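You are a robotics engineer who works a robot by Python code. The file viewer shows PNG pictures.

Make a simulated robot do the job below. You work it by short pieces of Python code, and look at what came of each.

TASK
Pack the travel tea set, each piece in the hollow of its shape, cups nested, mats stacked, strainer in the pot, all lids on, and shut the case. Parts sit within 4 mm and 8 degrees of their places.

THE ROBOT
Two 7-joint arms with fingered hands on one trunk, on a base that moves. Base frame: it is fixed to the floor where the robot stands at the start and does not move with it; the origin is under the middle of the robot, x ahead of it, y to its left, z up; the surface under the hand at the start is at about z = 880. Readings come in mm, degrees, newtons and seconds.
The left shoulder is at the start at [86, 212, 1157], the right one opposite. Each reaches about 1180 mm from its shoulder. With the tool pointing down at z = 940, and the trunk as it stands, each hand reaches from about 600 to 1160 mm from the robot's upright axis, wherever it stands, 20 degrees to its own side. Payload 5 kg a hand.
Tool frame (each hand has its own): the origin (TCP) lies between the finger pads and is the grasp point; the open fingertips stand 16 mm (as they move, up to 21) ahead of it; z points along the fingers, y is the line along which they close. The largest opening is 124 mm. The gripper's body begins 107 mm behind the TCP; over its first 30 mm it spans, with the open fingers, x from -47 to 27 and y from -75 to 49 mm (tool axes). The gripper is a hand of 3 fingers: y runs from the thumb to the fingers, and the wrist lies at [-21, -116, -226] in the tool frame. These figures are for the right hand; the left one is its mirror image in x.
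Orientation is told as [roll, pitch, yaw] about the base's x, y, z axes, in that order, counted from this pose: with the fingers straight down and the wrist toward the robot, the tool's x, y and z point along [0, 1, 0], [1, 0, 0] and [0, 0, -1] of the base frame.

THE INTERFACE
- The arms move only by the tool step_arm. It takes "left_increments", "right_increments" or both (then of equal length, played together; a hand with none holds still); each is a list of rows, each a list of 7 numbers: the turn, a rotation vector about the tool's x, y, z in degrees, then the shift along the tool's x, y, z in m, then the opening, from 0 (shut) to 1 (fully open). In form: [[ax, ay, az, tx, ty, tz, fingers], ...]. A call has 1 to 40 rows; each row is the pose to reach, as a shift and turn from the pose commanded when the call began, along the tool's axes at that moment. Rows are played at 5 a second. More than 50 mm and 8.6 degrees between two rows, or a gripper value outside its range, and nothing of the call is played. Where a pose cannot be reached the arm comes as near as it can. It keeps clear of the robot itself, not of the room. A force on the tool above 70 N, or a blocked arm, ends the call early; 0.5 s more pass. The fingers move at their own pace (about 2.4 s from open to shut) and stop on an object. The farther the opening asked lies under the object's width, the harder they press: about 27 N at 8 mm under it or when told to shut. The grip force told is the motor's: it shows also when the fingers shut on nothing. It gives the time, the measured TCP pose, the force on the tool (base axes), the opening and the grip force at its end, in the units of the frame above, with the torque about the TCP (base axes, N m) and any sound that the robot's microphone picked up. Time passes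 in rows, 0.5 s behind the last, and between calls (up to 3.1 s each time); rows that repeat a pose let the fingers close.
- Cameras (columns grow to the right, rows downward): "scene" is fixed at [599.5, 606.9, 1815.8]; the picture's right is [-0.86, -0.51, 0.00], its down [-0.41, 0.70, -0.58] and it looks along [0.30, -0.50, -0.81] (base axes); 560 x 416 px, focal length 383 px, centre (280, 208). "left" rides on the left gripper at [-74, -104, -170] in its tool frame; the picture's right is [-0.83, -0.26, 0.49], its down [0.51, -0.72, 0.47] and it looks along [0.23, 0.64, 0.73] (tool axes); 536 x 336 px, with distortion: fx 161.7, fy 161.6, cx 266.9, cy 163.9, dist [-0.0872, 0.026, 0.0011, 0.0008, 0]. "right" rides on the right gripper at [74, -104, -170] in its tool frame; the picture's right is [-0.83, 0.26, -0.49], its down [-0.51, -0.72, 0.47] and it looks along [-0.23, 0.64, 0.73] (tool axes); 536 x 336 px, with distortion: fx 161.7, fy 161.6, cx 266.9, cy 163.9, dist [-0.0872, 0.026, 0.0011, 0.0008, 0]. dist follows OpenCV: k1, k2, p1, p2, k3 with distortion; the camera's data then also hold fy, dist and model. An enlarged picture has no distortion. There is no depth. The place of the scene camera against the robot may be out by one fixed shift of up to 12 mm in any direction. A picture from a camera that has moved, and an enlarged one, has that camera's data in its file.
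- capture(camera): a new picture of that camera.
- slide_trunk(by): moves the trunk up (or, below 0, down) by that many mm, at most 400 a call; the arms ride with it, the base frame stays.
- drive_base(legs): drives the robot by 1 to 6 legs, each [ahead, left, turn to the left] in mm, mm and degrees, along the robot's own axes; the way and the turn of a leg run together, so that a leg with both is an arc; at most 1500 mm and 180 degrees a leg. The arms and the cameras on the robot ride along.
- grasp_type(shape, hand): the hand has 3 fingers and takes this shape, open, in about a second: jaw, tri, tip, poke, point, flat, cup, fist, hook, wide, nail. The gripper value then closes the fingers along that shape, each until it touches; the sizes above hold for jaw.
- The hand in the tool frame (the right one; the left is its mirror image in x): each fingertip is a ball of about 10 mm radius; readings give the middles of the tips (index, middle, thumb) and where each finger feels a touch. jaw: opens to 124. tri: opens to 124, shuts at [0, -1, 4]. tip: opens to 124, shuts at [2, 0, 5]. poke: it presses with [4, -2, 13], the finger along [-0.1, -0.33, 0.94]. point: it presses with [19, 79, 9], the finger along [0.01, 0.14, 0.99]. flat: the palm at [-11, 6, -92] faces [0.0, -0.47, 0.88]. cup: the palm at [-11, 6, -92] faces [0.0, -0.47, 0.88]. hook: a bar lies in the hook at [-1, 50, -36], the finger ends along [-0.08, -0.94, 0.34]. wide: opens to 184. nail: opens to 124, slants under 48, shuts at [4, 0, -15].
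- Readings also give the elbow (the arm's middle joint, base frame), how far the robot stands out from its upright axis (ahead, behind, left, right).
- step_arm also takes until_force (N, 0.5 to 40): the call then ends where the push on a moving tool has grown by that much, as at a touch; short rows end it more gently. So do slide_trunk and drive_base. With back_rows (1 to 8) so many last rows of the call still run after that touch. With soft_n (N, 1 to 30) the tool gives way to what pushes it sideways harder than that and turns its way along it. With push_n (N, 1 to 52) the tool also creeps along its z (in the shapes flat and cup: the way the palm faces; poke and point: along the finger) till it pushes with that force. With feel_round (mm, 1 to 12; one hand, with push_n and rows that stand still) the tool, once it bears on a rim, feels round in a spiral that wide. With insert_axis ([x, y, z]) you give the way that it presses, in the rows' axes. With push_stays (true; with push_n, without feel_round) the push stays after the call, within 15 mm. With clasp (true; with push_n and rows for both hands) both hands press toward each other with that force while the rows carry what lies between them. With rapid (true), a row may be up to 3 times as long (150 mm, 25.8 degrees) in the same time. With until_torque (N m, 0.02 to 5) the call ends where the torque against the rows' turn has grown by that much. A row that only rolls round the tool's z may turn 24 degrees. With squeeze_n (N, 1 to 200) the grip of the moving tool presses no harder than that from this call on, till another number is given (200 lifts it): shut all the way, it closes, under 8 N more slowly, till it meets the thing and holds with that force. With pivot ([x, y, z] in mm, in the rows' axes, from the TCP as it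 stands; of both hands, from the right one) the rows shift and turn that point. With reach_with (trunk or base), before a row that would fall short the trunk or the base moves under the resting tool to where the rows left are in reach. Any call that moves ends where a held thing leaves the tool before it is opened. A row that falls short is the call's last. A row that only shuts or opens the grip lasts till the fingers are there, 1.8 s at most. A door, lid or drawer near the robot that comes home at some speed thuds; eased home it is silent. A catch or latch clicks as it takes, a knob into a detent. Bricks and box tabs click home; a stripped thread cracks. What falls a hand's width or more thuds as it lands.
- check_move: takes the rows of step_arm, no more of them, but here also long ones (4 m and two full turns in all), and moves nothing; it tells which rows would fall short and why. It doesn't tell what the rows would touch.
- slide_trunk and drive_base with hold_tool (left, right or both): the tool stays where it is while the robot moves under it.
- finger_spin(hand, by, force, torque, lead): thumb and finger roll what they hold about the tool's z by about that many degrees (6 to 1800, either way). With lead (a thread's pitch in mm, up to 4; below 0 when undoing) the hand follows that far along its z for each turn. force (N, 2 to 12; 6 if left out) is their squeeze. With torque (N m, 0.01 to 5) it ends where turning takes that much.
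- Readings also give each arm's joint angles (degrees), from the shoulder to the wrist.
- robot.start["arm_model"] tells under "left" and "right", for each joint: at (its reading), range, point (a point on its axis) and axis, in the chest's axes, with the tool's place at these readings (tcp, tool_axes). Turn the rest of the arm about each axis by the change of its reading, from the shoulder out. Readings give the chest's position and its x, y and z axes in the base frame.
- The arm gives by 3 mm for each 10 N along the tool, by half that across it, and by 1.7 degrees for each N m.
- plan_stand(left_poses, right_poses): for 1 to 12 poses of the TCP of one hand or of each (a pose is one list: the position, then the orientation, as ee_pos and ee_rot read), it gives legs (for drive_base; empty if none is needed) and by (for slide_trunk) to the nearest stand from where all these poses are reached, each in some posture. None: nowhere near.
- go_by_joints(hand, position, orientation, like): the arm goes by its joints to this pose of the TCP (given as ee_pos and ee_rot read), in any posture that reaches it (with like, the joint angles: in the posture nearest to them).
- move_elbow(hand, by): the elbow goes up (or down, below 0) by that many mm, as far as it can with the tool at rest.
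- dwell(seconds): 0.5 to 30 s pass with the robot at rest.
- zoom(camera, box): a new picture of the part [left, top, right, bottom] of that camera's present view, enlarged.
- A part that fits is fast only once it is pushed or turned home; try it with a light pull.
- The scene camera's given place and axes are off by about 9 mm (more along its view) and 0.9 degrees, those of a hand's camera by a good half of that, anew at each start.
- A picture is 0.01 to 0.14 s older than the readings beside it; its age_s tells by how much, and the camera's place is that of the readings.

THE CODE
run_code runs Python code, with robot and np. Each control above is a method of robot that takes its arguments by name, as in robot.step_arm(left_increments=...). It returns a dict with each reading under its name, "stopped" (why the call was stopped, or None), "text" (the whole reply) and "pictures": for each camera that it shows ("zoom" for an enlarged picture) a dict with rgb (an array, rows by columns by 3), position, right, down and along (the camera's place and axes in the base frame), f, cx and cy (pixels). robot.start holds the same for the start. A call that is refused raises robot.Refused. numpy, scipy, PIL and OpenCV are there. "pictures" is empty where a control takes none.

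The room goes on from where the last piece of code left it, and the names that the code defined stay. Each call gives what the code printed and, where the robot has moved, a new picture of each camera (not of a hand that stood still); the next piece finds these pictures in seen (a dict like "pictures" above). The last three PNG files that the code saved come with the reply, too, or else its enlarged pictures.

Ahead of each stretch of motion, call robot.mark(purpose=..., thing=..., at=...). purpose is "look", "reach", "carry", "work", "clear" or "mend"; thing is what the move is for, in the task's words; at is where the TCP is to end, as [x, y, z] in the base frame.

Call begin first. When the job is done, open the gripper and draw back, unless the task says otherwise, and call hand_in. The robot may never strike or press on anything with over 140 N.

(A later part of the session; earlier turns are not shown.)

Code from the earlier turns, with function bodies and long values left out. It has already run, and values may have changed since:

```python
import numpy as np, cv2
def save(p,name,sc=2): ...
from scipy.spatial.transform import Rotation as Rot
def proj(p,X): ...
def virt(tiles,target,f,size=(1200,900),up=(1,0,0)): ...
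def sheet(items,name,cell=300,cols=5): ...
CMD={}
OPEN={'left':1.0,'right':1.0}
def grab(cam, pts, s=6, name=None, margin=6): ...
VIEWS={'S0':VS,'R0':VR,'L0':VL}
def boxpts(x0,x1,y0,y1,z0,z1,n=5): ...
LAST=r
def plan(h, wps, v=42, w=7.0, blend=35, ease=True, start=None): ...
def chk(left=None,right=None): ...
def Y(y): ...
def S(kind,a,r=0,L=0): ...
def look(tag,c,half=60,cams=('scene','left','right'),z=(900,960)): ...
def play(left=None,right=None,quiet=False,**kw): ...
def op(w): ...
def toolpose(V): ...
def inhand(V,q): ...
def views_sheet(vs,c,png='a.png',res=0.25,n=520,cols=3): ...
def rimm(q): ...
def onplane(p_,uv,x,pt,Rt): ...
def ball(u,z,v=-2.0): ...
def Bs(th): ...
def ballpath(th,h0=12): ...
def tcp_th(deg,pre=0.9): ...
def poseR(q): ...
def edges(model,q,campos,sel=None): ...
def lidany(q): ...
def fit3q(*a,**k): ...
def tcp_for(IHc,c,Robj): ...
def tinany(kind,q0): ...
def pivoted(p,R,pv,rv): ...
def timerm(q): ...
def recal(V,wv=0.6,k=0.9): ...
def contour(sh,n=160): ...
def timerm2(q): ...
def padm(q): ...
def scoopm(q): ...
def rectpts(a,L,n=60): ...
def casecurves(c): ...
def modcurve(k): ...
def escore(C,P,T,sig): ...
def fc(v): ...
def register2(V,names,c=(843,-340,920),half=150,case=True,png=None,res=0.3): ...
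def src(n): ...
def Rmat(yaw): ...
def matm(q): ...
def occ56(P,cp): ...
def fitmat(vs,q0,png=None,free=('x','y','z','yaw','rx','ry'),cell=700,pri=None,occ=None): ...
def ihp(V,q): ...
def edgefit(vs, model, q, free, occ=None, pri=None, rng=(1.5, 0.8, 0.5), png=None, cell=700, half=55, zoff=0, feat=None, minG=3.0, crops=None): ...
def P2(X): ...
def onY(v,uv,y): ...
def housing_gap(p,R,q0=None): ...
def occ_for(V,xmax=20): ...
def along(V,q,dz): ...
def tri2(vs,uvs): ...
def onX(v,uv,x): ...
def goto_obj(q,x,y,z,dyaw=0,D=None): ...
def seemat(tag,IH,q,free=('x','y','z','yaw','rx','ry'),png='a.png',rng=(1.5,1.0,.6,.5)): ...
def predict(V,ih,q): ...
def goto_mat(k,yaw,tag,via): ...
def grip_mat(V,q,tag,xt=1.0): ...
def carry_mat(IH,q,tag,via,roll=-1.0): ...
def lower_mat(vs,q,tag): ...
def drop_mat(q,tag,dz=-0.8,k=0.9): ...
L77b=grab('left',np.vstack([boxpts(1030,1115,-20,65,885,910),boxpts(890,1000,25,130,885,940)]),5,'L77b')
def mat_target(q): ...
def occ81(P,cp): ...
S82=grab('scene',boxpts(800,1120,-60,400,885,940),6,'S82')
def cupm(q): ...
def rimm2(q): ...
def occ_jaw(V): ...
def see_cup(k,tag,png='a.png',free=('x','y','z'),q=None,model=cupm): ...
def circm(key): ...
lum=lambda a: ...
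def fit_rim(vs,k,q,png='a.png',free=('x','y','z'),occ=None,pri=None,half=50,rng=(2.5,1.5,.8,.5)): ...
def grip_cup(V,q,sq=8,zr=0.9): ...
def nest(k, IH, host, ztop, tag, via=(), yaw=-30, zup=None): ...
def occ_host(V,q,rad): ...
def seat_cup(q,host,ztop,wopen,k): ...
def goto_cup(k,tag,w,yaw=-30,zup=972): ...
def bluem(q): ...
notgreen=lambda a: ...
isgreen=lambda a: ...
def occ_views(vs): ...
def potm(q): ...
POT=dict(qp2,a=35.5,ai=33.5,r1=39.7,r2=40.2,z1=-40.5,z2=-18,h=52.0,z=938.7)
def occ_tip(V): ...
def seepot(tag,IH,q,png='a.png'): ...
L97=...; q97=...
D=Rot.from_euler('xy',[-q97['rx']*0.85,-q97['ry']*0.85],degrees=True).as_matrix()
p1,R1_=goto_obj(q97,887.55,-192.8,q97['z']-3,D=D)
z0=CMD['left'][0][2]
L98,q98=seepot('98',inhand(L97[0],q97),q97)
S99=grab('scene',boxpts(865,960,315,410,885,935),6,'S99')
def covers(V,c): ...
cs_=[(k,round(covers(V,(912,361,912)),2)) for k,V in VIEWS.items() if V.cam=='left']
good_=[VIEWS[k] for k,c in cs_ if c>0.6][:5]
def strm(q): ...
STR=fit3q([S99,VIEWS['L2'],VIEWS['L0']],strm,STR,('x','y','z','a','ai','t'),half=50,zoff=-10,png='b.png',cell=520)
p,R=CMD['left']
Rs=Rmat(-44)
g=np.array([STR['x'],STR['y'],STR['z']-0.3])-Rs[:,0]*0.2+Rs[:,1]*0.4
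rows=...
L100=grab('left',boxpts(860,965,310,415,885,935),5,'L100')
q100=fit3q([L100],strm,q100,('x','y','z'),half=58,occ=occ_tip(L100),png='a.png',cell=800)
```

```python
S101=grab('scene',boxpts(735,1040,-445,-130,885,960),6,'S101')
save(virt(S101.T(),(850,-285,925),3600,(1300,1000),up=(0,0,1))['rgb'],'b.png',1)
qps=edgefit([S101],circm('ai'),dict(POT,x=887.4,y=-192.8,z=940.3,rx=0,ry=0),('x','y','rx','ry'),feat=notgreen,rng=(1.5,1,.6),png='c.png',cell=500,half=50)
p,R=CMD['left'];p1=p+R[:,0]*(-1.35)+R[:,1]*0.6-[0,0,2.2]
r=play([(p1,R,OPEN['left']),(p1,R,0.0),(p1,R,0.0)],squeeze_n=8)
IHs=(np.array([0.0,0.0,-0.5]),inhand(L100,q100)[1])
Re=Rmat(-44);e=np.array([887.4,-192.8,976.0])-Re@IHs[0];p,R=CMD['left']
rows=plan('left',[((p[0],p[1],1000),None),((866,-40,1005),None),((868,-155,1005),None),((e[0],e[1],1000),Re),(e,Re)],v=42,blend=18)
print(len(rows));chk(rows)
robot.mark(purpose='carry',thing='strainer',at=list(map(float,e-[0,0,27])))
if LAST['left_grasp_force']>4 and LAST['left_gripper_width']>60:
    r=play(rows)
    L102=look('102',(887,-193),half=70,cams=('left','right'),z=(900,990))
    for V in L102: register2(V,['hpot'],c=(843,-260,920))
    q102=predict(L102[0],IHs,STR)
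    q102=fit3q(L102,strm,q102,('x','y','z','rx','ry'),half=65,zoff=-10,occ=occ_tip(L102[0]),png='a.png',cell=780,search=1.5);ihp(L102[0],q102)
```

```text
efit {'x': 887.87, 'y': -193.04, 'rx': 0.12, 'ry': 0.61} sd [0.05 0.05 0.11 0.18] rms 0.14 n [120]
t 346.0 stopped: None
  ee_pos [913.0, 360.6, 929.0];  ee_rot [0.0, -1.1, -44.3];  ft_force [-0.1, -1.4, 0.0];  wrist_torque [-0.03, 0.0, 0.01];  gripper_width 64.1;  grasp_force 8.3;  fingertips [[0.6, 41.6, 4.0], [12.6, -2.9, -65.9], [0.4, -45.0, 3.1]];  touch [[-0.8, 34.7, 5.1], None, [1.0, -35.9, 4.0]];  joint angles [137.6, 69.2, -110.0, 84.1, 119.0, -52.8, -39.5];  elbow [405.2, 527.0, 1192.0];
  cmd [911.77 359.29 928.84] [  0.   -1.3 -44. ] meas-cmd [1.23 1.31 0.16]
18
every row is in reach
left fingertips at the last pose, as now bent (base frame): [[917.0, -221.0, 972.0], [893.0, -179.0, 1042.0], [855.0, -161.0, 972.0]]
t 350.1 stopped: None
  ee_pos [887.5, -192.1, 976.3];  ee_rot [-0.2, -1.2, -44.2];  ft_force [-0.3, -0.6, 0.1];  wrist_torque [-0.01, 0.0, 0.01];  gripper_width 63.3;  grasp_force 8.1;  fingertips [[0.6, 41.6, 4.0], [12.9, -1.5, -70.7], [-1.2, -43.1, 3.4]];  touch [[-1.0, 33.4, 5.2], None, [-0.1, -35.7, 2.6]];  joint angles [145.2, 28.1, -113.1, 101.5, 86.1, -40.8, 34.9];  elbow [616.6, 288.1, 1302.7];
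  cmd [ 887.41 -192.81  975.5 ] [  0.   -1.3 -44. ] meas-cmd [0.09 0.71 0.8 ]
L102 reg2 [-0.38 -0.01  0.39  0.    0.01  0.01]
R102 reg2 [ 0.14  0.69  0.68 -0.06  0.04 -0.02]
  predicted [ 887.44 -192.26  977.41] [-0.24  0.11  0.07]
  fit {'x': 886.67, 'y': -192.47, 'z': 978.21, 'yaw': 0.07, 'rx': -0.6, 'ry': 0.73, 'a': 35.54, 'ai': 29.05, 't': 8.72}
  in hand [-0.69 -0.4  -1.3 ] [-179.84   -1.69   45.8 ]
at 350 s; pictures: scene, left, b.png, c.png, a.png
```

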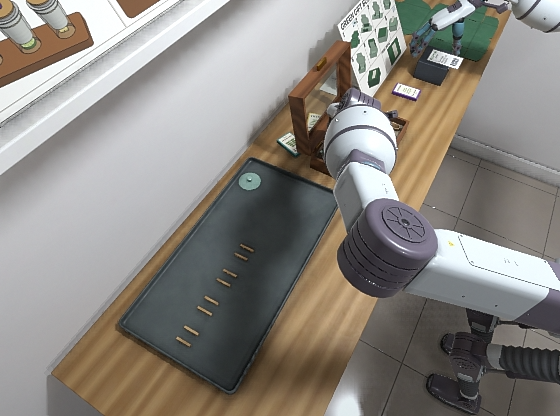

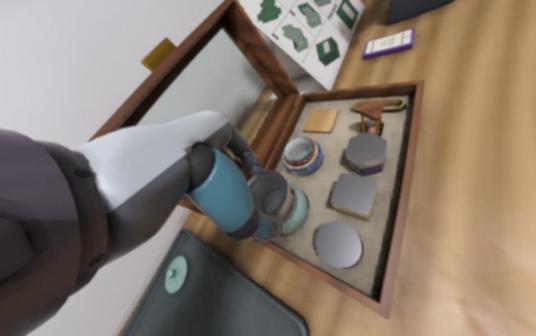

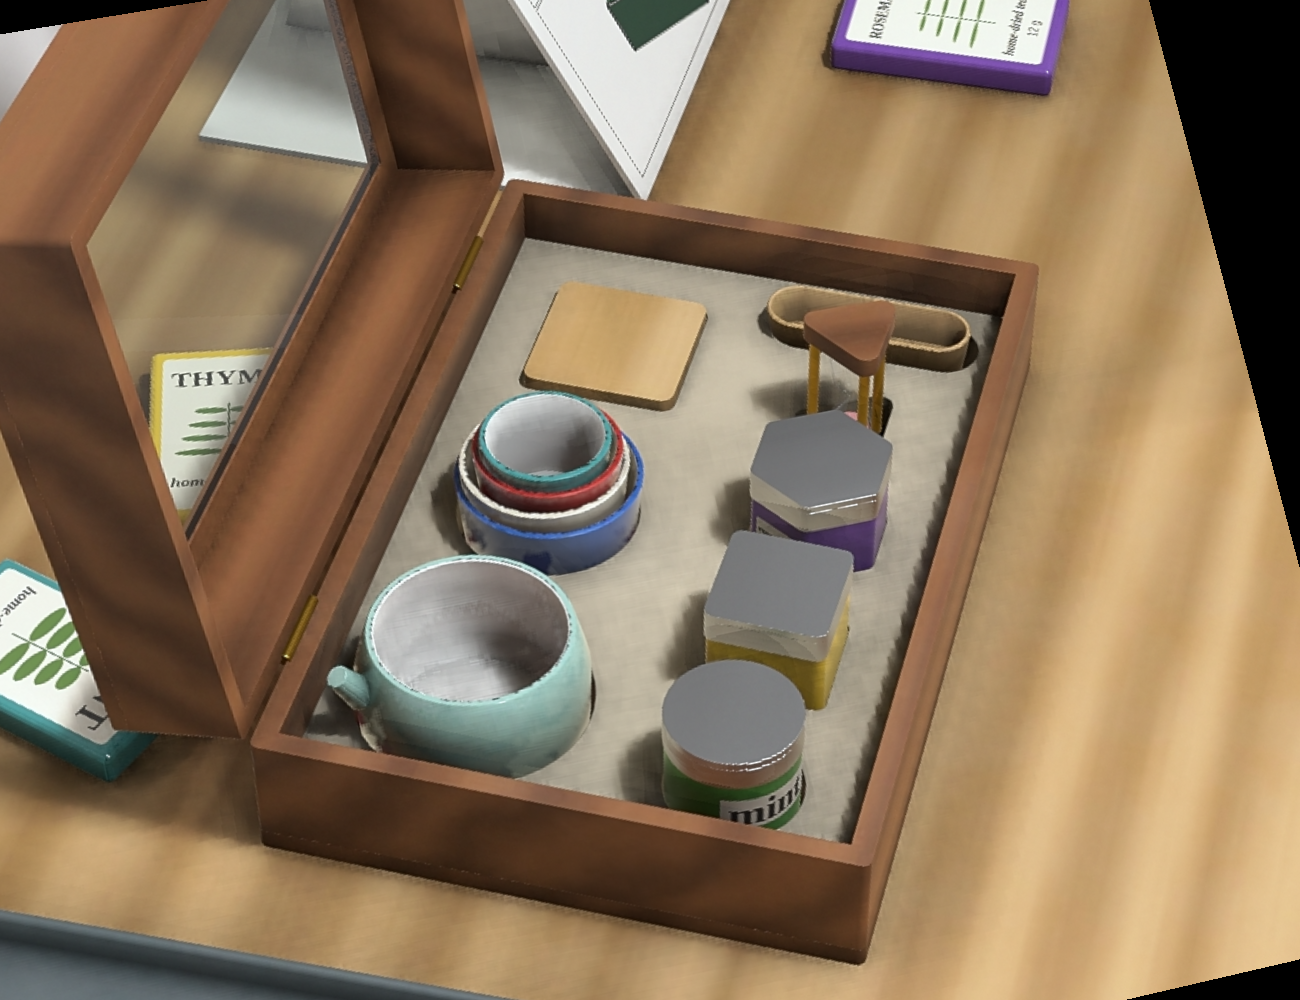

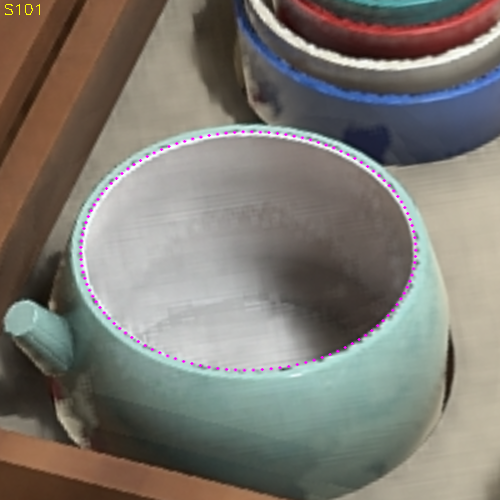

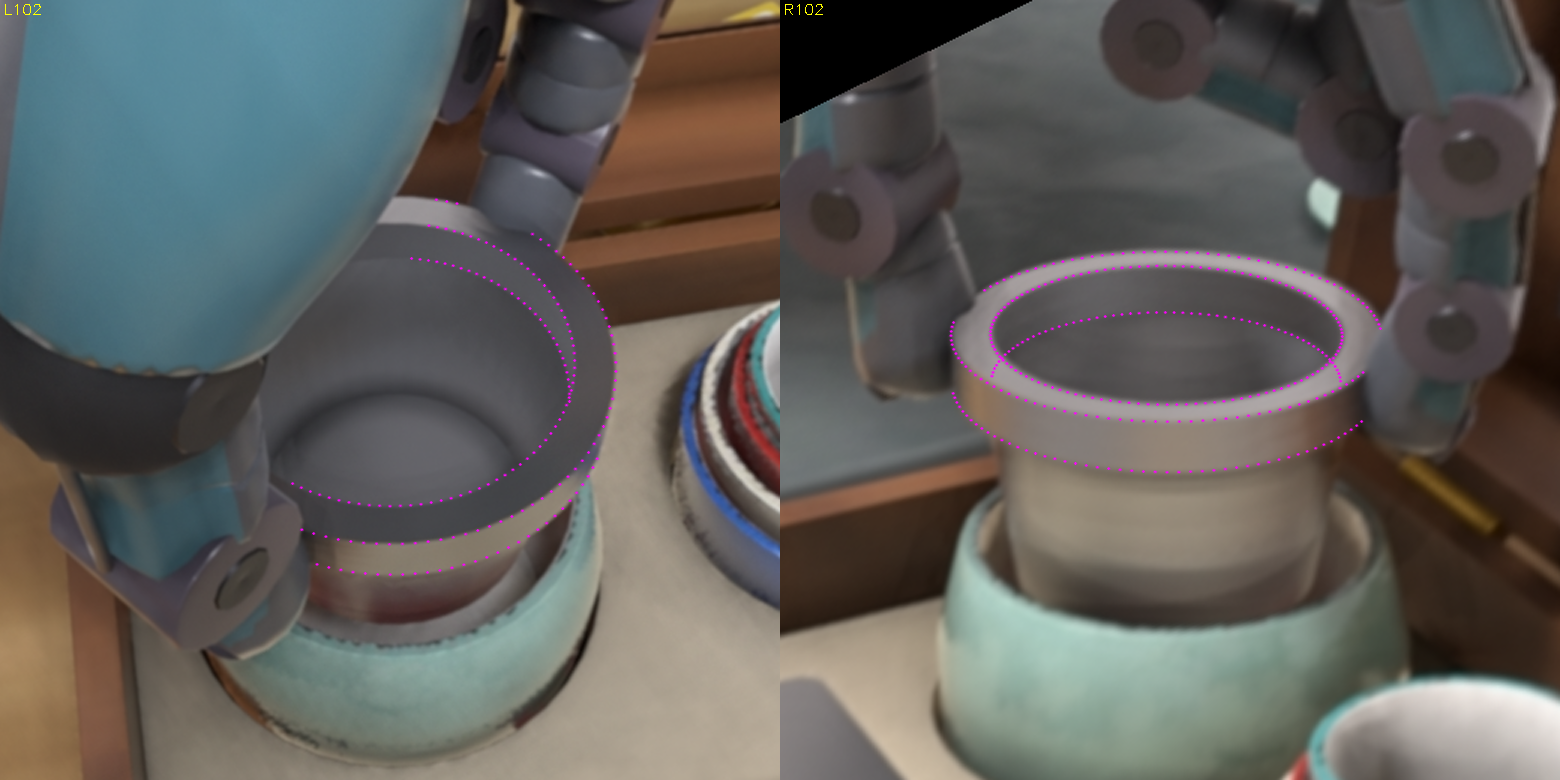

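```python
p,R=CMD['left'];d=np.array([887.55-q102['x'],-192.9-q102['y'],0])
r=play([(p+d-[0,0,z],R,0.0) for z in(5,10,15,20,24,26.5,28.5,30,31.5)],until_force=4.0);print('went down',p[2]-CMD['left'][0][2])
dn=p[2]-CMD['left'][0][2];p,R=CMD['left']
if dn>22:
    robot.mark(purpose='clear',thing='strainer',at=list(map(float,p)))
    r=play([(p,R,op(77))]*2,squeeze_n=200)
L103=look('103',(887,-193),half=70,cams=('left','right'),z=(900,970))
for V in L103: register2(V,['hpot'],c=(843,-260,920))
q103=fit3q(L103,strm,dict(q102,x=887.5,y=-192.9,z=949.2,rx=0,ry=0),('x','y','z','rx','ry'),half=65,zoff=-10,occ=occ_tip(L103[0]),png='a.png',cell=780,search=1.5)
```

```text
t 352.7 stopped: stopped in row 9 (left hand): the force on the tool changed by as much as was asked; the commanded pose now lies on the row's line, as far along as the tool got
  ee_pos [888.5, -193.0, 948.9];  ee_rot [-0.2, -1.3, -44.3];  ft_force [0.6, -0.2, 1.1];  wrist_torque [0.0, -0.04, -0.05];  gripper_width 63.1;  grasp_force 8.2;  fingertips [[0.6, 39.6, 4.6], [12.9, -1.5, -70.7], [-1.4, -44.4, 4.7]];  touch [[-0.7, 33.1, 4.9], None, [0.5, -35.8, 3.8]];  joint angles [143.0, 28.0, -113.7, 101.7, 82.5, -39.7, 36.9];  elbow [624.2, 287.9, 1289.1];
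  cmd [ 888.29 -193.24  948.9 ] [  0.   -1.3 -44. ] meas-cmd [0.21 0.24 0.  ]
went down 26.60012869533864
t 354.1 stopped: None
  ee_pos [888.5, -193.0, 948.4];  ee_rot [-0.2, -1.3, -44.3];  ft_force [0.0, -0.1, -0.1];  wrist_torque [0.02, 0.0, 0.0];  gripper_width 79.4;  grasp_force 0.0;  fingertips [[0.3, 48.9, 5.1], [12.9, -4.3, -58.3], [-0.3, -50.6, 4.2]];  touch None;  joint angles [142.9, 28.0, -113.7, 101.7, 82.5, -39.7, 36.9];  elbow [624.0, 289.6, 1288.2];
  cmd [ 888.29 -193.24  948.9 ] [  0.   -1.3 -44. ] meas-cmd [ 0.21  0.24 -0.5 ]
L103 reg2 [-0.37 -0.58  0.3   0.02  0.01  0.01]
R103 reg2 [ 0.09  0.59  0.81 -0.07  0.04 -0.02]
  fit {'x': 887.25, 'y': -192.32, 'z': 949.05, 'yaw': 0.07, 'rx': -0.12, 'ry': -0.08, 'a': 35.54, 'ai': 29.05, 't': 8.72}
at 354 s; pictures: scene, left, a.png
```

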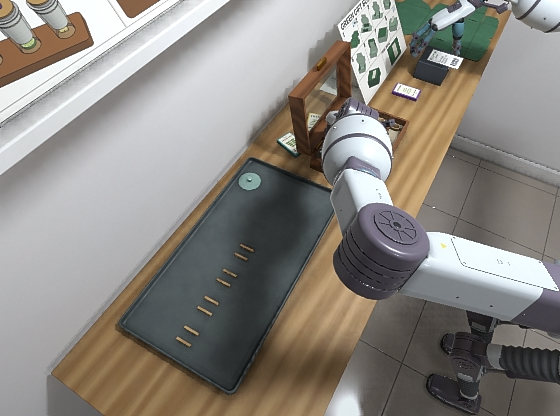

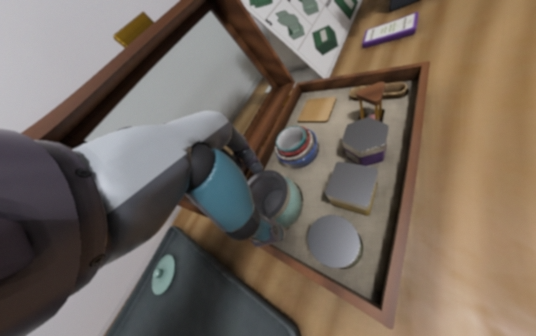

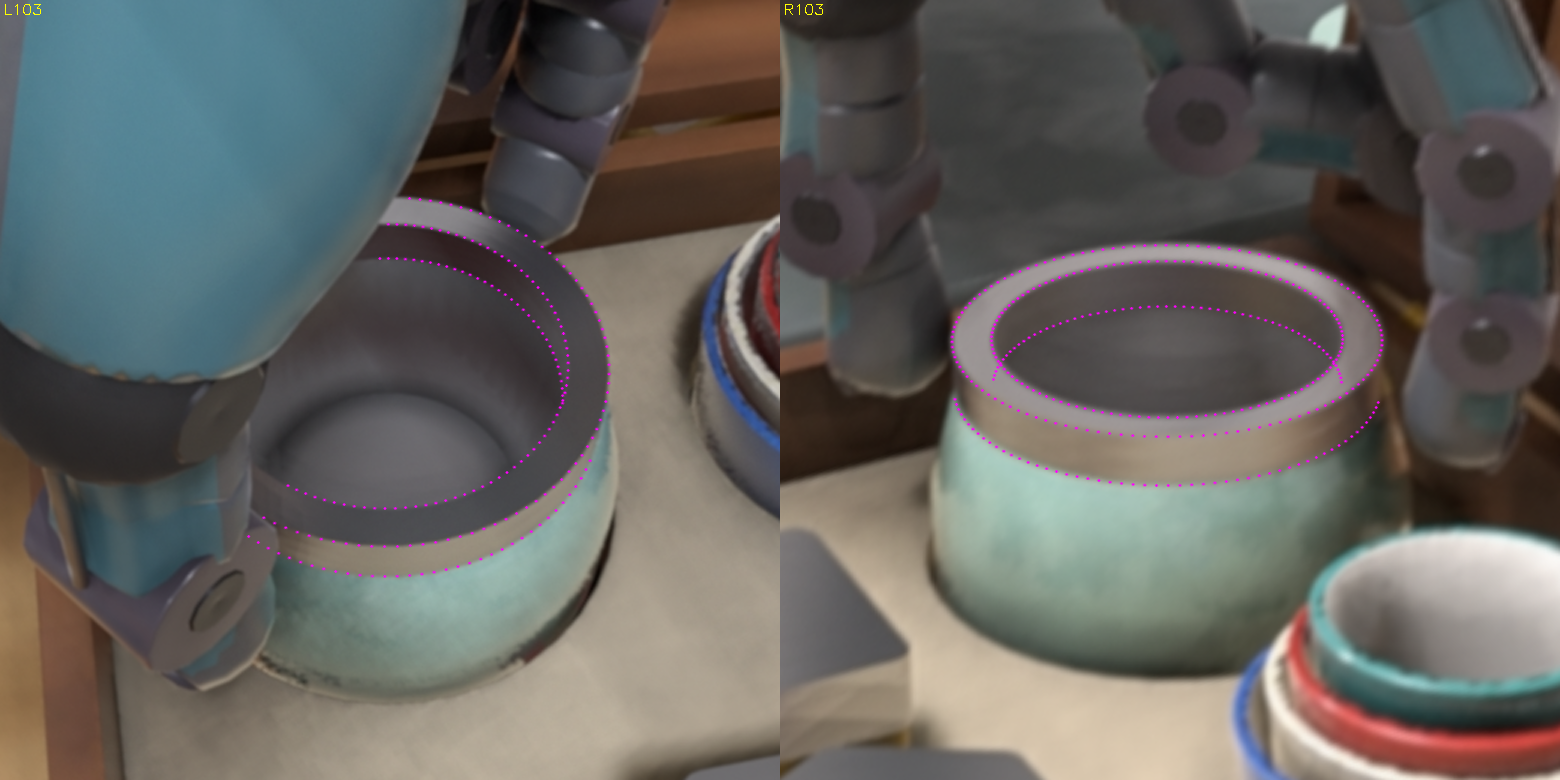

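```python
def plidm(q): return [('top',S('circ',q['a']),0),('front',S('circ',q['k']),q['zb']),('sil',S('circ',q['k']),[(q['k'],q['zb']+.5),(q['k'],q['zt']-2)],12),('top',S('circ',q['kt']),q['zt'])]
PL=dict(x=1073,y=21.1,z=891.2,yaw=0,rx=0,ry=0,a=33.65,k=8.0,kt=6.0,zb=3.0,zt=14.5)
PL=fit3q([S82,L77b],plidm,PL,('x','y','z','a','k','kt','zb','zt'),half=42,zoff=5,png='a.png',cell=780)
cs_=[(k,round(covers(V,(1073,21,897)),2)) for k,V in VIEWS.items() if V.cam=='left'];gl=[k for k,c in cs_ if c>0.9];print(gl)
views_sheet([VIEWS[k] for k in gl[:9]],(1073,21,897),'b.png',res=0.2,n=390,cols=4)
```

```text
fit {'x': 1072.97, 'y': 21.77, 'z': 891.76, 'yaw': 0.0, 'rx': 0.0, 'ry': 0.0, 'a': 33.93, 'k': 7.71, 'kt': 7.42, 'zb': 4.92, 'zt': 13.15}
['L0', 'L1', 'L2', 'L7', 'L8', 'L13', 'L23', 'L24', 'L42', 'L43', 'L77b', 'L89', 'L96']
at 354 s; pictures: a.png, b.png
```

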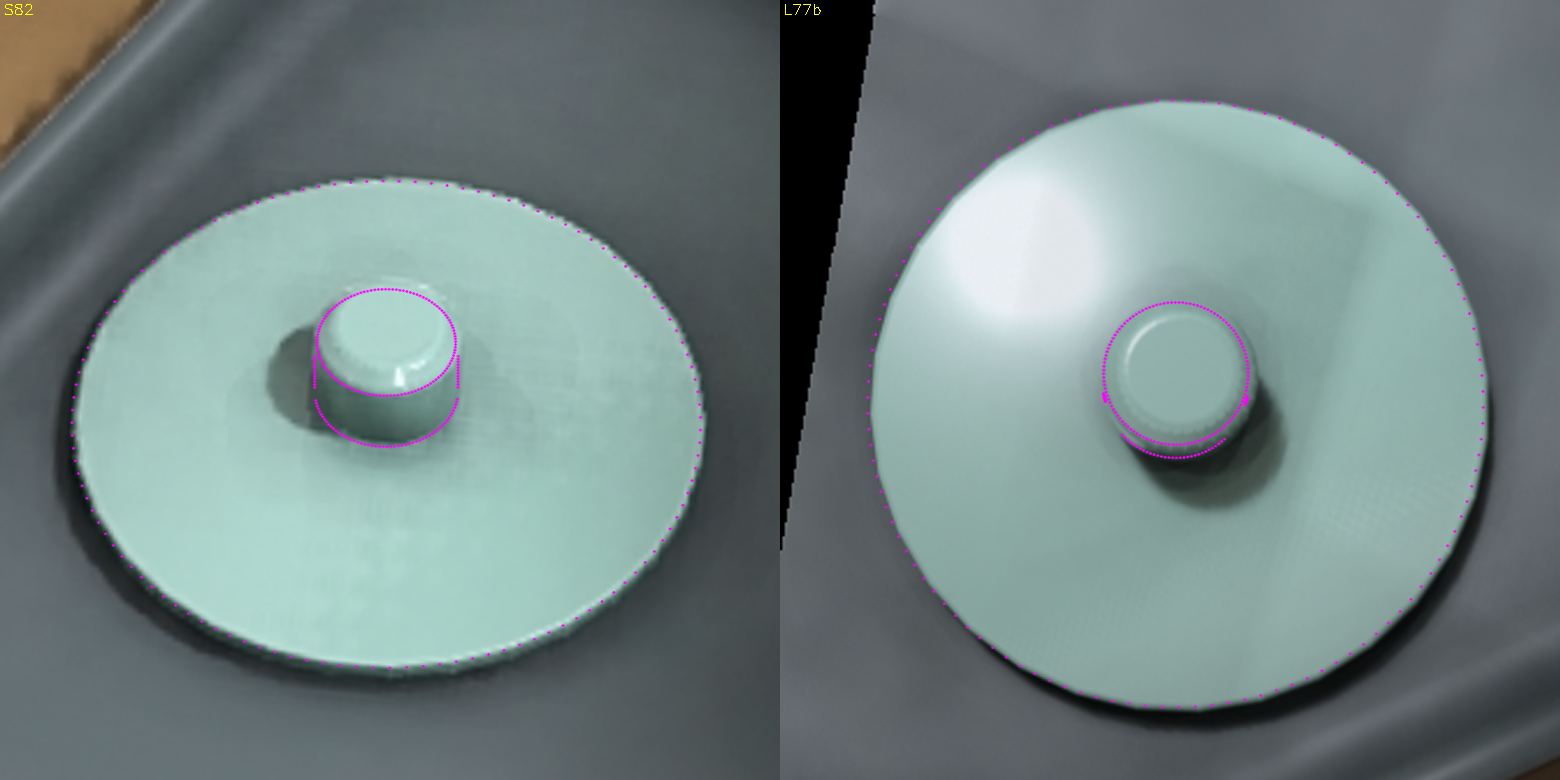

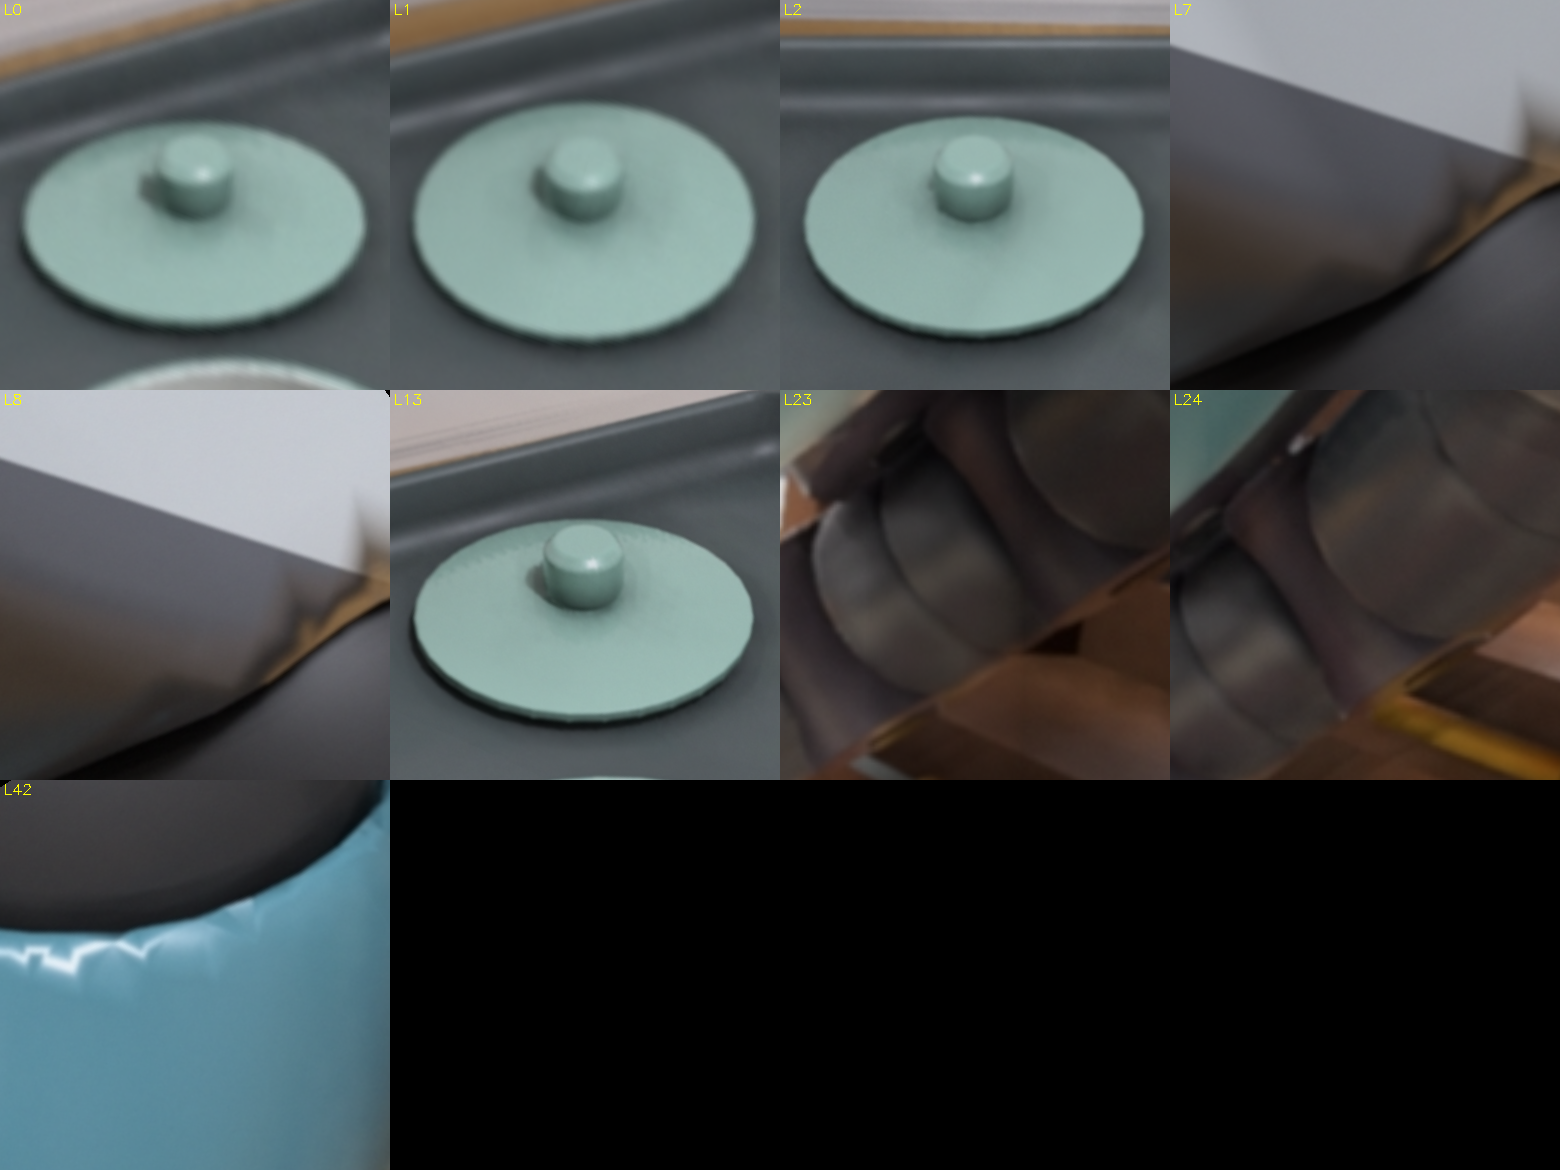

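```python
ims=[]
for V in (VIEWS['L13'],VIEWS['L2'],S82):
    qd=edgefit([V],circm('a'),dict(PL,z=891.4,a=33.8),('x','y'),feat=lambda a:a[...,1],rng=(2,1,.5),half=42)
    c=np.array([qd['x'],qd['y'],901.]);v=virt(V.T(),c,np.linalg.norm(V.pose()[0]-c)/0.06,(520,520),up=(0,0,1));im=v['rgb'].copy()
    im=np.clip((im.astype(float)-60)*1.6,0,255).astype(np.uint8)
    d=V.pose()[0]-c;d[2]=0;d/=np.linalg.norm(d);s=np.array([-d[1],d[0],0])
    for z in range(894,912,2):
        for P,col in((c*[1,1,0]+[0,0,z]+d*8,(255,0,0)),(c*[1,1,0]+[0,0,z]+s*8,(0,0,255)),(c*[1,1,0]+[0,0,z]-s*8,(0,0,255))):
            u=proj(v,P[None])[0].round().astype(int);cv2.circle(im,tuple(map(int,u)),2,col,-1)
            if z%4==0: cv2.putText(im,str(z),(int(u[0])+5,int(u[1])+4),0,0.4,col,1)
    ims.append((V.name,im))
sheet(ims,'a.png',520,3)
```

```text
efit {'x': 1072.75, 'y': 21.32} sd [0.08 0.07] rms 0.22 n [120]
  efit {'x': 1072.58, 'y': 21.18} sd [0.09 0.09] rms 0.26 n [120]
  efit {'x': 1072.94, 'y': 21.22} sd [0.06 0.06] rms 0.17 n [120]
at 354 s; pictures: a.png
```

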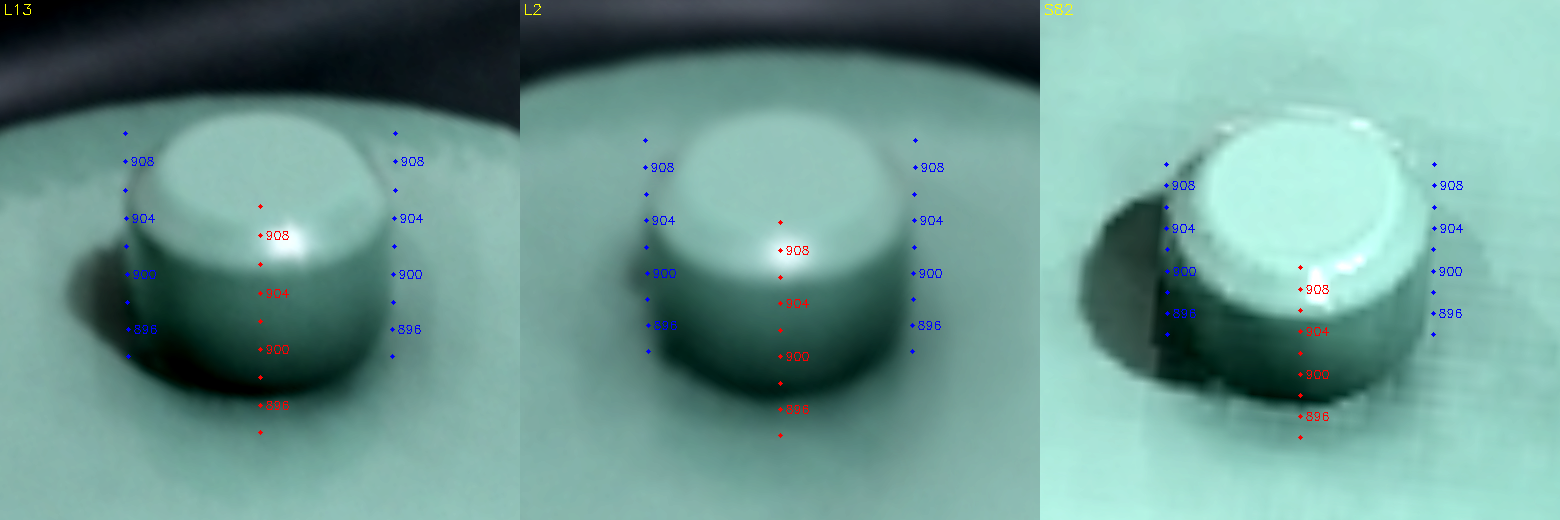

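```python
PL.update(x=1072.85,y=21.25,z=891.4,a=33.8)
p,R=CMD['left']
robot.mark(purpose='clear',thing='strainer',at=[868.,-150.,995.])
r=play(plan('left',[((p[0],p[1],980),None),((868,-150,995),Y(-44))],v=30,blend=15),squeeze_n=200)
r=robot.grasp_type(shape='nail',hand='left');OPEN['left']=1.0
Rn=Y(-44);g=np.array([PL['x'],PL['y'],915.])+Rn[:,0]*3.8+Rn[:,1]*2.6
rows=plan('left',[((872,-45,995),Rn,op(27)),((g[0],g[1],975),Rn,op(27)),(g,Rn,op(27))],v=34,blend=35)
print(len(rows));chk(rows)
robot.mark(purpose='reach',thing='pot lid',at=list(map(float,g-[0,0,19])))
r=play(rows)
def occ_nail(V):
    pt,Rt=toolpose(V);ft=np.array(V.rd['left_fingertips']);th=ft[2];f=ft[0]
    bl=[(th,12.5),(th+[0,-11,-2],13),(th+[0,-22,-5],17),(th+[0,-20,-28],16),(th+[3,-16,-50],26),(th+[6,-10,-70],33),(th+[8,-5,-90],36),(f,11),(f+[0,10,-4],11),(f+[0,19,-8],14),(f+[0,25,-30],14),(np.array([14,5,-38.]),15),(np.array([14,36,-38.]),15),(np.array([14,20,-38.]),12)]
    def occ(P,cp):
        L=(P-pt)@Rt;c_=Rt.T@(cp-pt);out=np.zeros(len(P),bool)
        for b,r in bl:
            d=L-c_;t=np.clip(((b-c_)*d).sum(1)/(d*d).sum(1),0,1);out|=np.linalg.norm(c_+t[:,None]*d-b,axis=1)<r
        return out
    return occ
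L104=grab('left',boxpts(1025,1120,-25,70,885,915),6,'L104')
q104=edgefit([L104],circm('a'),PL,('x','y','z'),occ=occ_nail(L104),feat=lambda a:a[...,1],rng=(2.5,1.5,.8,.5),png='a.png',cell=800,half=55);ihp(L104,q104);print(toolpose(L104)[0])
```

```text
t 355.4 stopped: None
  ee_pos [867.5, -147.9, 993.1];  ee_rot [-0.1, -0.1, -44.3];  ft_force [0.4, 0.5, -0.6];  wrist_torque [-0.01, -0.02, -0.01];  gripper_width 79.4;  grasp_force 0.2;  fingertips [[0.3, 48.9, 5.1], [13.5, -4.4, -57.2], [-0.3, -50.6, 4.2]];  touch None;  joint angles [146.6, 33.6, -112.2, 105.9, 87.6, -43.5, 32.5];  elbow [591.4, 329.5, 1308.4];
  cmd [ 868. -150.  995.] [  0.   0. -44.] meas-cmd [-0.5  2.1 -1.9]
13
every row is in reach
left fingertips at the last pose, as now bent (base frame): [[1127.0, -27.0, 908.0], [1084.0, 35.0, 969.0], [1026.0, 73.0, 910.0]]
t 359.3 stopped: None
  ee_pos [1077.8, 22.5, 910.5];  ee_rot [-0.2, 0.0, -44.3];  ft_force [0.4, 0.2, 0.3];  wrist_torque [0.04, 0.02, 0.0];  gripper_width 29.3;  grasp_force 0.0;  fingertips [[-4.6, 23.5, -14.8], [13.5, -4.4, -57.2], [-2.8, -25.3, -17.3]];  touch None;  joint angles [130.0, 33.5, -106.0, 68.2, 109.8, -45.2, -15.5];  elbow [623.3, 328.4, 1193.5];
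  cmd [1077.36   22.18  915.  ] [  0.   0. -44.] meas-cmd [ 0.44  0.32 -4.5 ]
  efit {'x': 1072.0, 'y': 20.69, 'z': 892.86} sd [0.2  0.12 0.37] rms 0.06 n [69]
  in hand [-4.31 -2.71 18.61] [-180.     -0.08   45.88]
[1076.92   21.9   911.48]
at 359 s; pictures: scene, left, a.png
```

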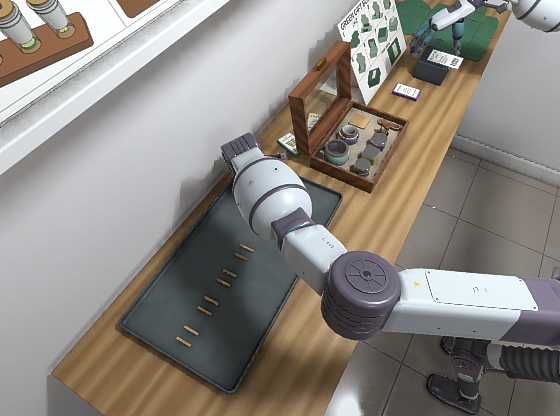

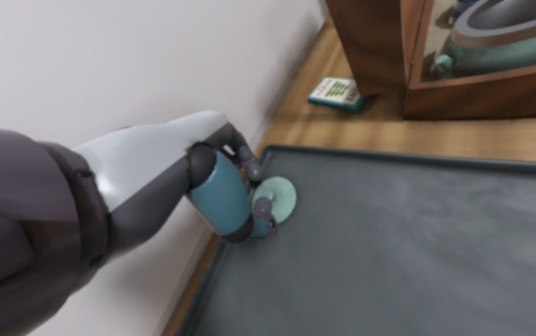

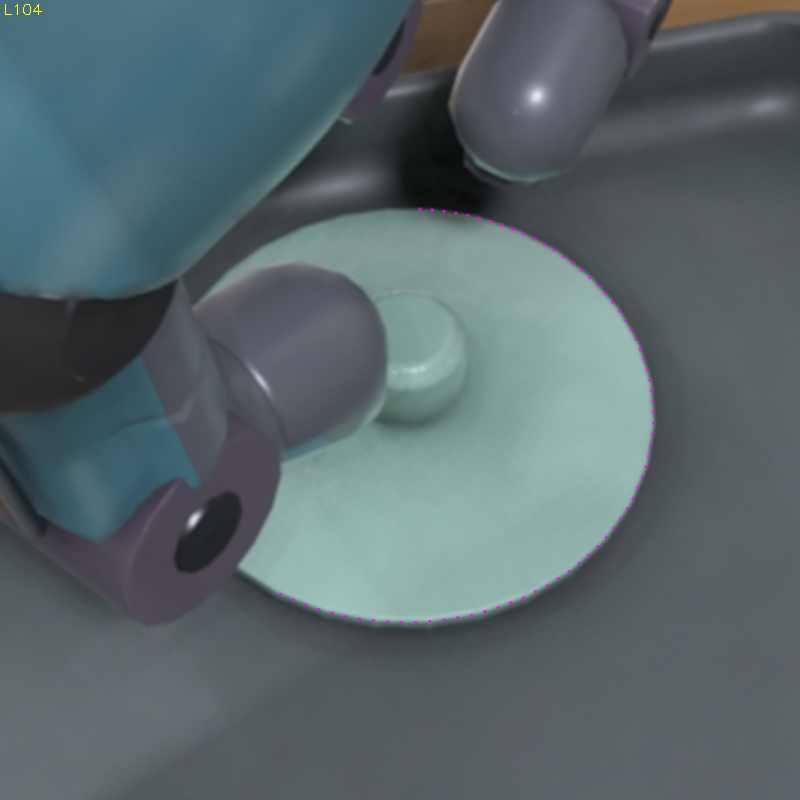

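```python
p,R=CMD['left'];p1=p+R[:,0]*(-0.4)+R[:,1]*(-1.1)
r=play([(p1-[0,0,z],R,op(27)) for z in(6,12,14.6)]+[(p1-[0,0,14.6],R,0.0)]*3,squeeze_n=8)
robot.mark(purpose='carry',thing='pot lid',at=[890.,-192.,956.])
p,R=CMD['left']
r=play([(p+[0,0,z],R,0.0) for z in(2,4.5,8,13)])
L105=grab('left',boxpts(1025,1120,-25,70,885,925),6,'L105')
q105=predict(L105,(np.array([-3.8,-1.3,5.5]),inhand(L104,q104)[1]),PL)
q105=edgefit([L105],circm('a'),q105,('x','y'),occ=occ_nail(L105),feat=lambda a:a[...,1],rng=(4,2.5,1.5),half=55)
q105=edgefit([L105],circm('a'),q105,('x','y','z','rx','ry'),occ=occ_nail(L105),feat=lambda a:a[...,1],rng=(2.5,1.5,.8,.5),png='a.png',cell=800,half=55,pri=dict(rx=(0,4),ry=(0,4)));IHl=ihp(L105,q105)
```

```text
t 362.5 stopped: None
  ee_pos [1076.6, 23.1, 898.1];  ee_rot [-0.3, 0.0, -44.1];  ft_force [-0.1, -0.1, 1.1];  wrist_torque [0.0, 0.0, -0.01];  gripper_width 6.4;  grasp_force 7.8;  fingertips [[-5.9, 12.1, -14.1], [13.2, -5.6, -67.7], [-3.2, -17.7, -16.2]];  touch [[-2.5, 5.2, -5.7], None, [-3.4, -11.4, -6.0]];  joint angles [129.0, 33.6, -105.8, 68.3, 109.1, -44.4, -15.6];  elbow [621.6, 328.0, 1188.2];
  cmd [1076.29   22.65  900.4 ] [  0.   0. -44.] meas-cmd [ 0.31  0.45 -2.3 ]
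t 363.7 stopped: None
  ee_pos [1076.0, 23.8, 909.9];  ee_rot [-0.2, -0.1, -44.1];  ft_force [0.6, 0.1, 0.3];  wrist_torque [-0.01, 0.05, 0.01];  gripper_width 6.5;  grasp_force 8.3;  fingertips [[-6.0, 11.0, -14.1], [12.8, -1.6, -71.3], [-3.2, -17.7, -16.2]];  touch [[-2.5, 4.9, -5.5], None, [-3.5, -11.1, -6.2]];  joint angles [129.7, 33.7, -105.3, 68.5, 109.0, -45.4, -15.3];  elbow [620.7, 329.2, 1196.4];
  cmd [1076.29   22.65  913.4 ] [  0.   0. -44.] meas-cmd [-0.29  1.15 -3.5 ]
  predicted [1071.67   20.68  905.18] [-0.06 -0.13  0.04]
  efit {'x': 1069.03, 'y': 21.29} sd [0.06 0.08] rms 0.26 n [54]
  efit {'x': 1069.26, 'y': 21.3, 'z': 905.65, 'rx': -0.03, 'ry': -2.07} sd [1.89 0.93 3.53 1.55 0.73] rms 0.1 n [54]
  in hand [-5.03 -3.45  5.01] [-179.98    1.86   45.88]
at 364 s; pictures: scene, left, a.png
```

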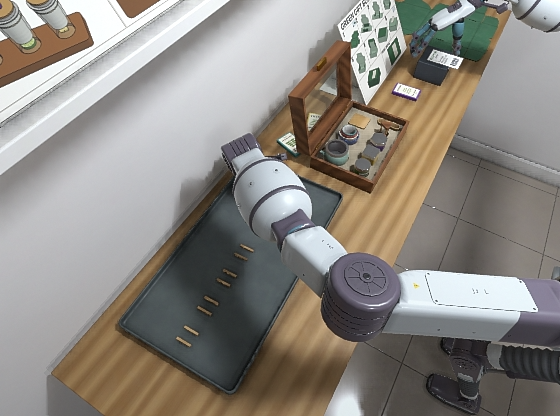

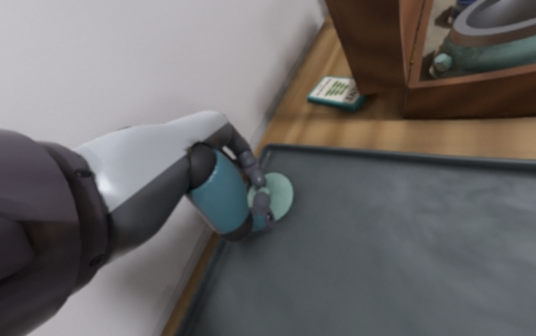

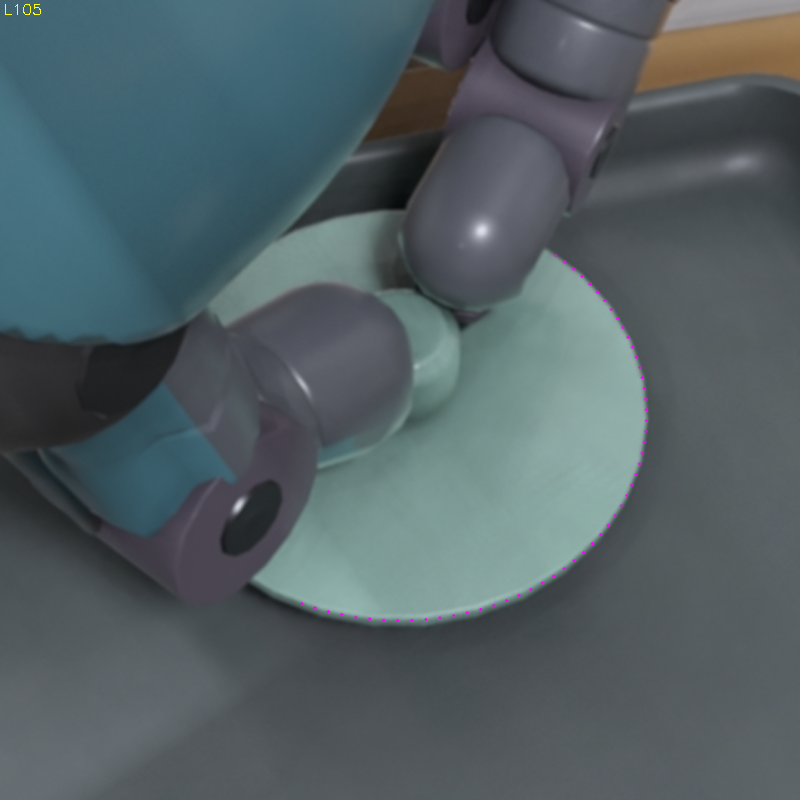

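```python
p,R=CMD['left'];CMD['left']=(p+[0,0.5,-2.5],R);p,R=CMD['left']
IHl=(np.array([-4.4,-3.1,5.3]),inhand(L104,q104)[1])
Re=Y(-44);e=np.array([887.3,-192.5,960.0])-Re@IHl[0]
rows=plan('left',[((p[0],p[1],975),None),((872,-30,992),None),((870,-155,992),None),((e[0],e[1],984),Re),(e,Re)],v=36,blend=30)
print(len(rows));chk(rows)
r=play(rows)
def seelid(tag,IH,q,png='a.png'):
    vs=look(tag,(887,-193),half=70,cams=('left','right'),z=(900,985))
    for V in vs: register2(V,['hpot'],c=(843,-260,920))
    q=predict(vs[0],IH,q);oc=occ_nail(vs[0])
    f=lambda a:a[...,1]+2*(a[...,1]-a[...,0])
    q=edgefit(vs,circm('a'),q,('x','y','z'),occ=oc,feat=f,rng=(3,2,1.2),half=60)
    q=edgefit(vs,circm('a'),q,('x','y','z','rx','ry'),occ=oc,feat=f,rng=(1.5,1,.6),png=png,cell=780,half=60);ihp(vs[0],q);return vs,q
L106,q106=seelid('106',IHl,PL)
```

```text
15
every row is in reach
left fingertips at the last pose, as now bent (base frame): [[896.0, -203.0, 980.0], [901.0, -181.0, 1036.0], [878.0, -181.0, 982.0]]
t 367.2 stopped: None
  ee_pos [892.6, -191.3, 965.3];  ee_rot [-0.2, 0.2, -44.0];  ft_force [-0.1, 0.5, -0.9];  wrist_torque [0.01, -0.01, -0.03];  gripper_width 6.4;  grasp_force 7.4;  fingertips [[-6.0, 11.0, -14.1], [12.8, -1.6, -71.3], [-3.2, -17.7, -16.2]];  touch [[-2.9, 4.7, -6.3], None, [-3.4, -10.6, -6.2]];  joint angles [143.9, 27.6, -112.6, 100.2, 86.7, -42.2, 33.6];  elbow [623.7, 286.1, 1294.0];
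  cmd [ 892.59 -191.49  965.3 ] [  0.   0. -44.] meas-cmd [0.01 0.19 0.  ]
L106 reg2 [-0.48 -0.49 -0.16 -0.    0.03  0.06]
R106 reg2 [ 0.14  0.53  0.7  -0.07  0.04 -0.02]
  predicted [ 886.45 -191.07  960.59] [0.27 0.22 0.15]
  efit {'x': 885.88, 'y': -191.29, 'z': 958.25} sd [0.07 0.08 0.09] rms 0.38 n [51, 71]
  efit {'x': 886.59, 'y': -191.59, 'z': 959.08, 'rx': 1.43, 'ry': -4.37} sd [0.06 0.06 0.1  0.18 0.28] rms 0.23 n [54, 79]
  in hand [-4.68 -2.63  6.81] [-178.85    4.51   45.86]
at 367 s; pictures: scene, left, a.png
```

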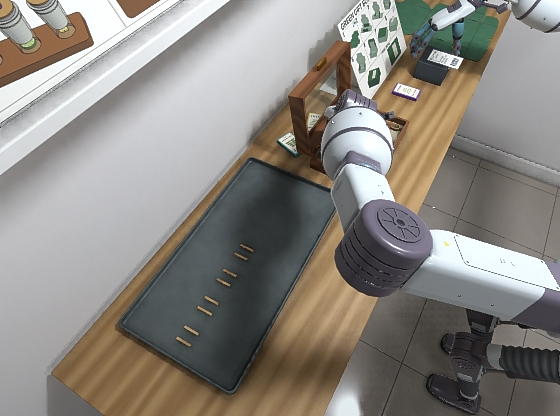

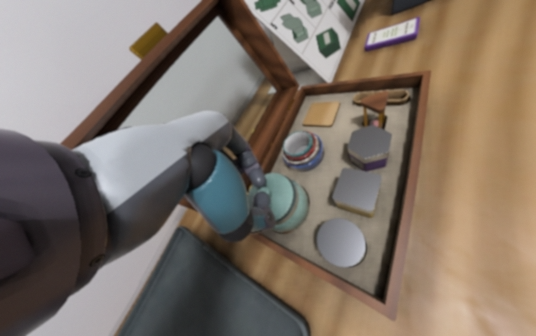

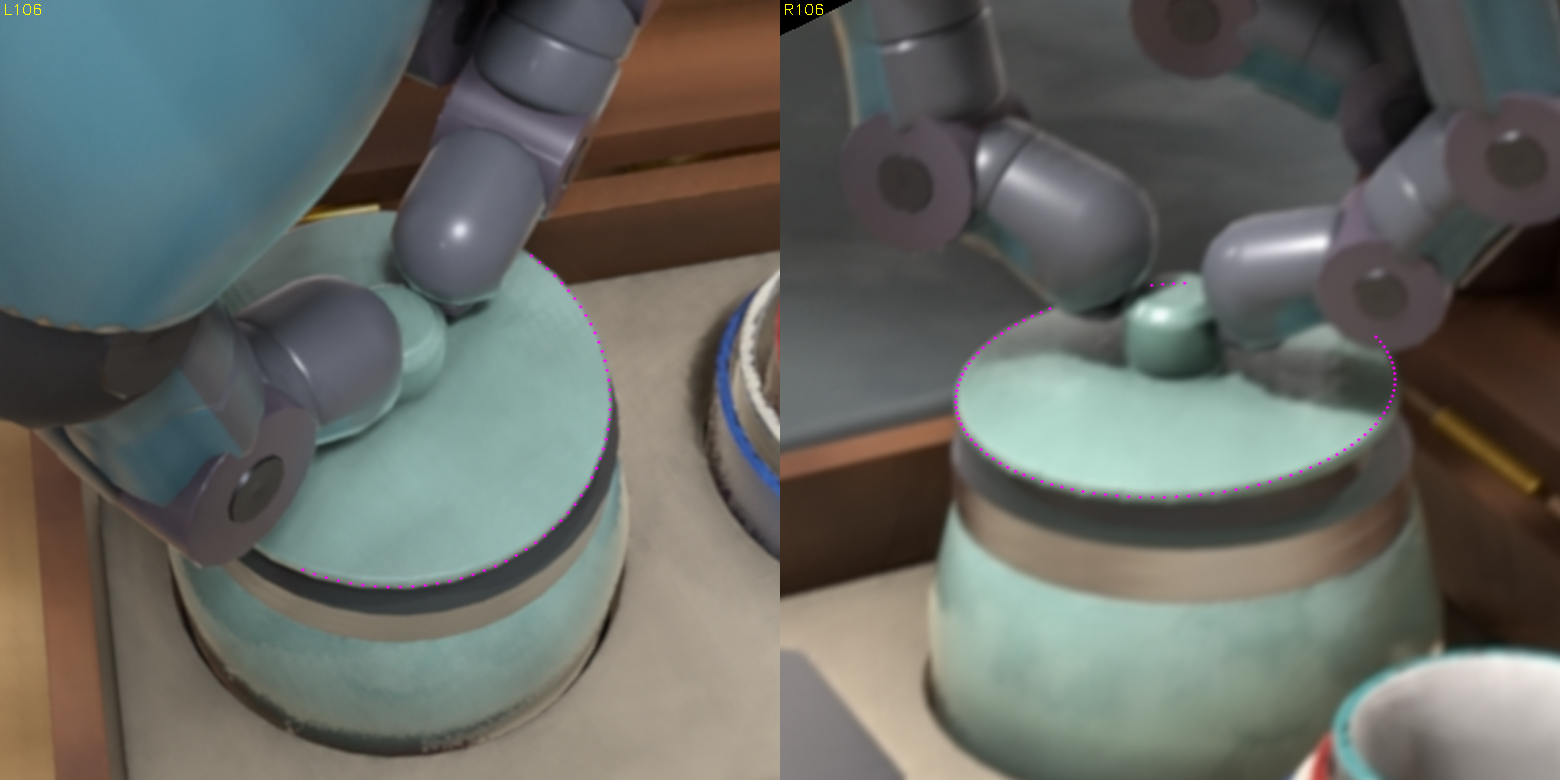

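```python
oc=occ_nail(L106[0])
q106b=edgefit(L106,circm('a'),dict(q106),('x','y','z','rx','ry'),occ=oc,feat=lambda a:a[...,1],rng=(1.2,.8,.5),png='a.png',cell=780,half=60)
def frontfl(q): return [('front',S('circ',q['a']),0),('front',S('circ',q['a']),-q['t'])]
qs=fit3q(L106,frontfl,q103,('x','y'),half=60,occ=oc,png='b.png',cell=780)
```

```text
efit {'x': 886.56, 'y': -191.55, 'z': 959.11, 'rx': 1.55, 'ry': -4.63} sd [0.06 0.06 0.1  0.19 0.27] rms 0.22 n [54, 77]
  fit {'x': 887.54, 'y': -192.53, 'z': 949.05, 'yaw': 0.07, 'rx': -0.12, 'ry': -0.08, 'a': 35.54, 'ai': 29.05, 't': 8.72}
at 367 s; pictures: a.png, b.png
```

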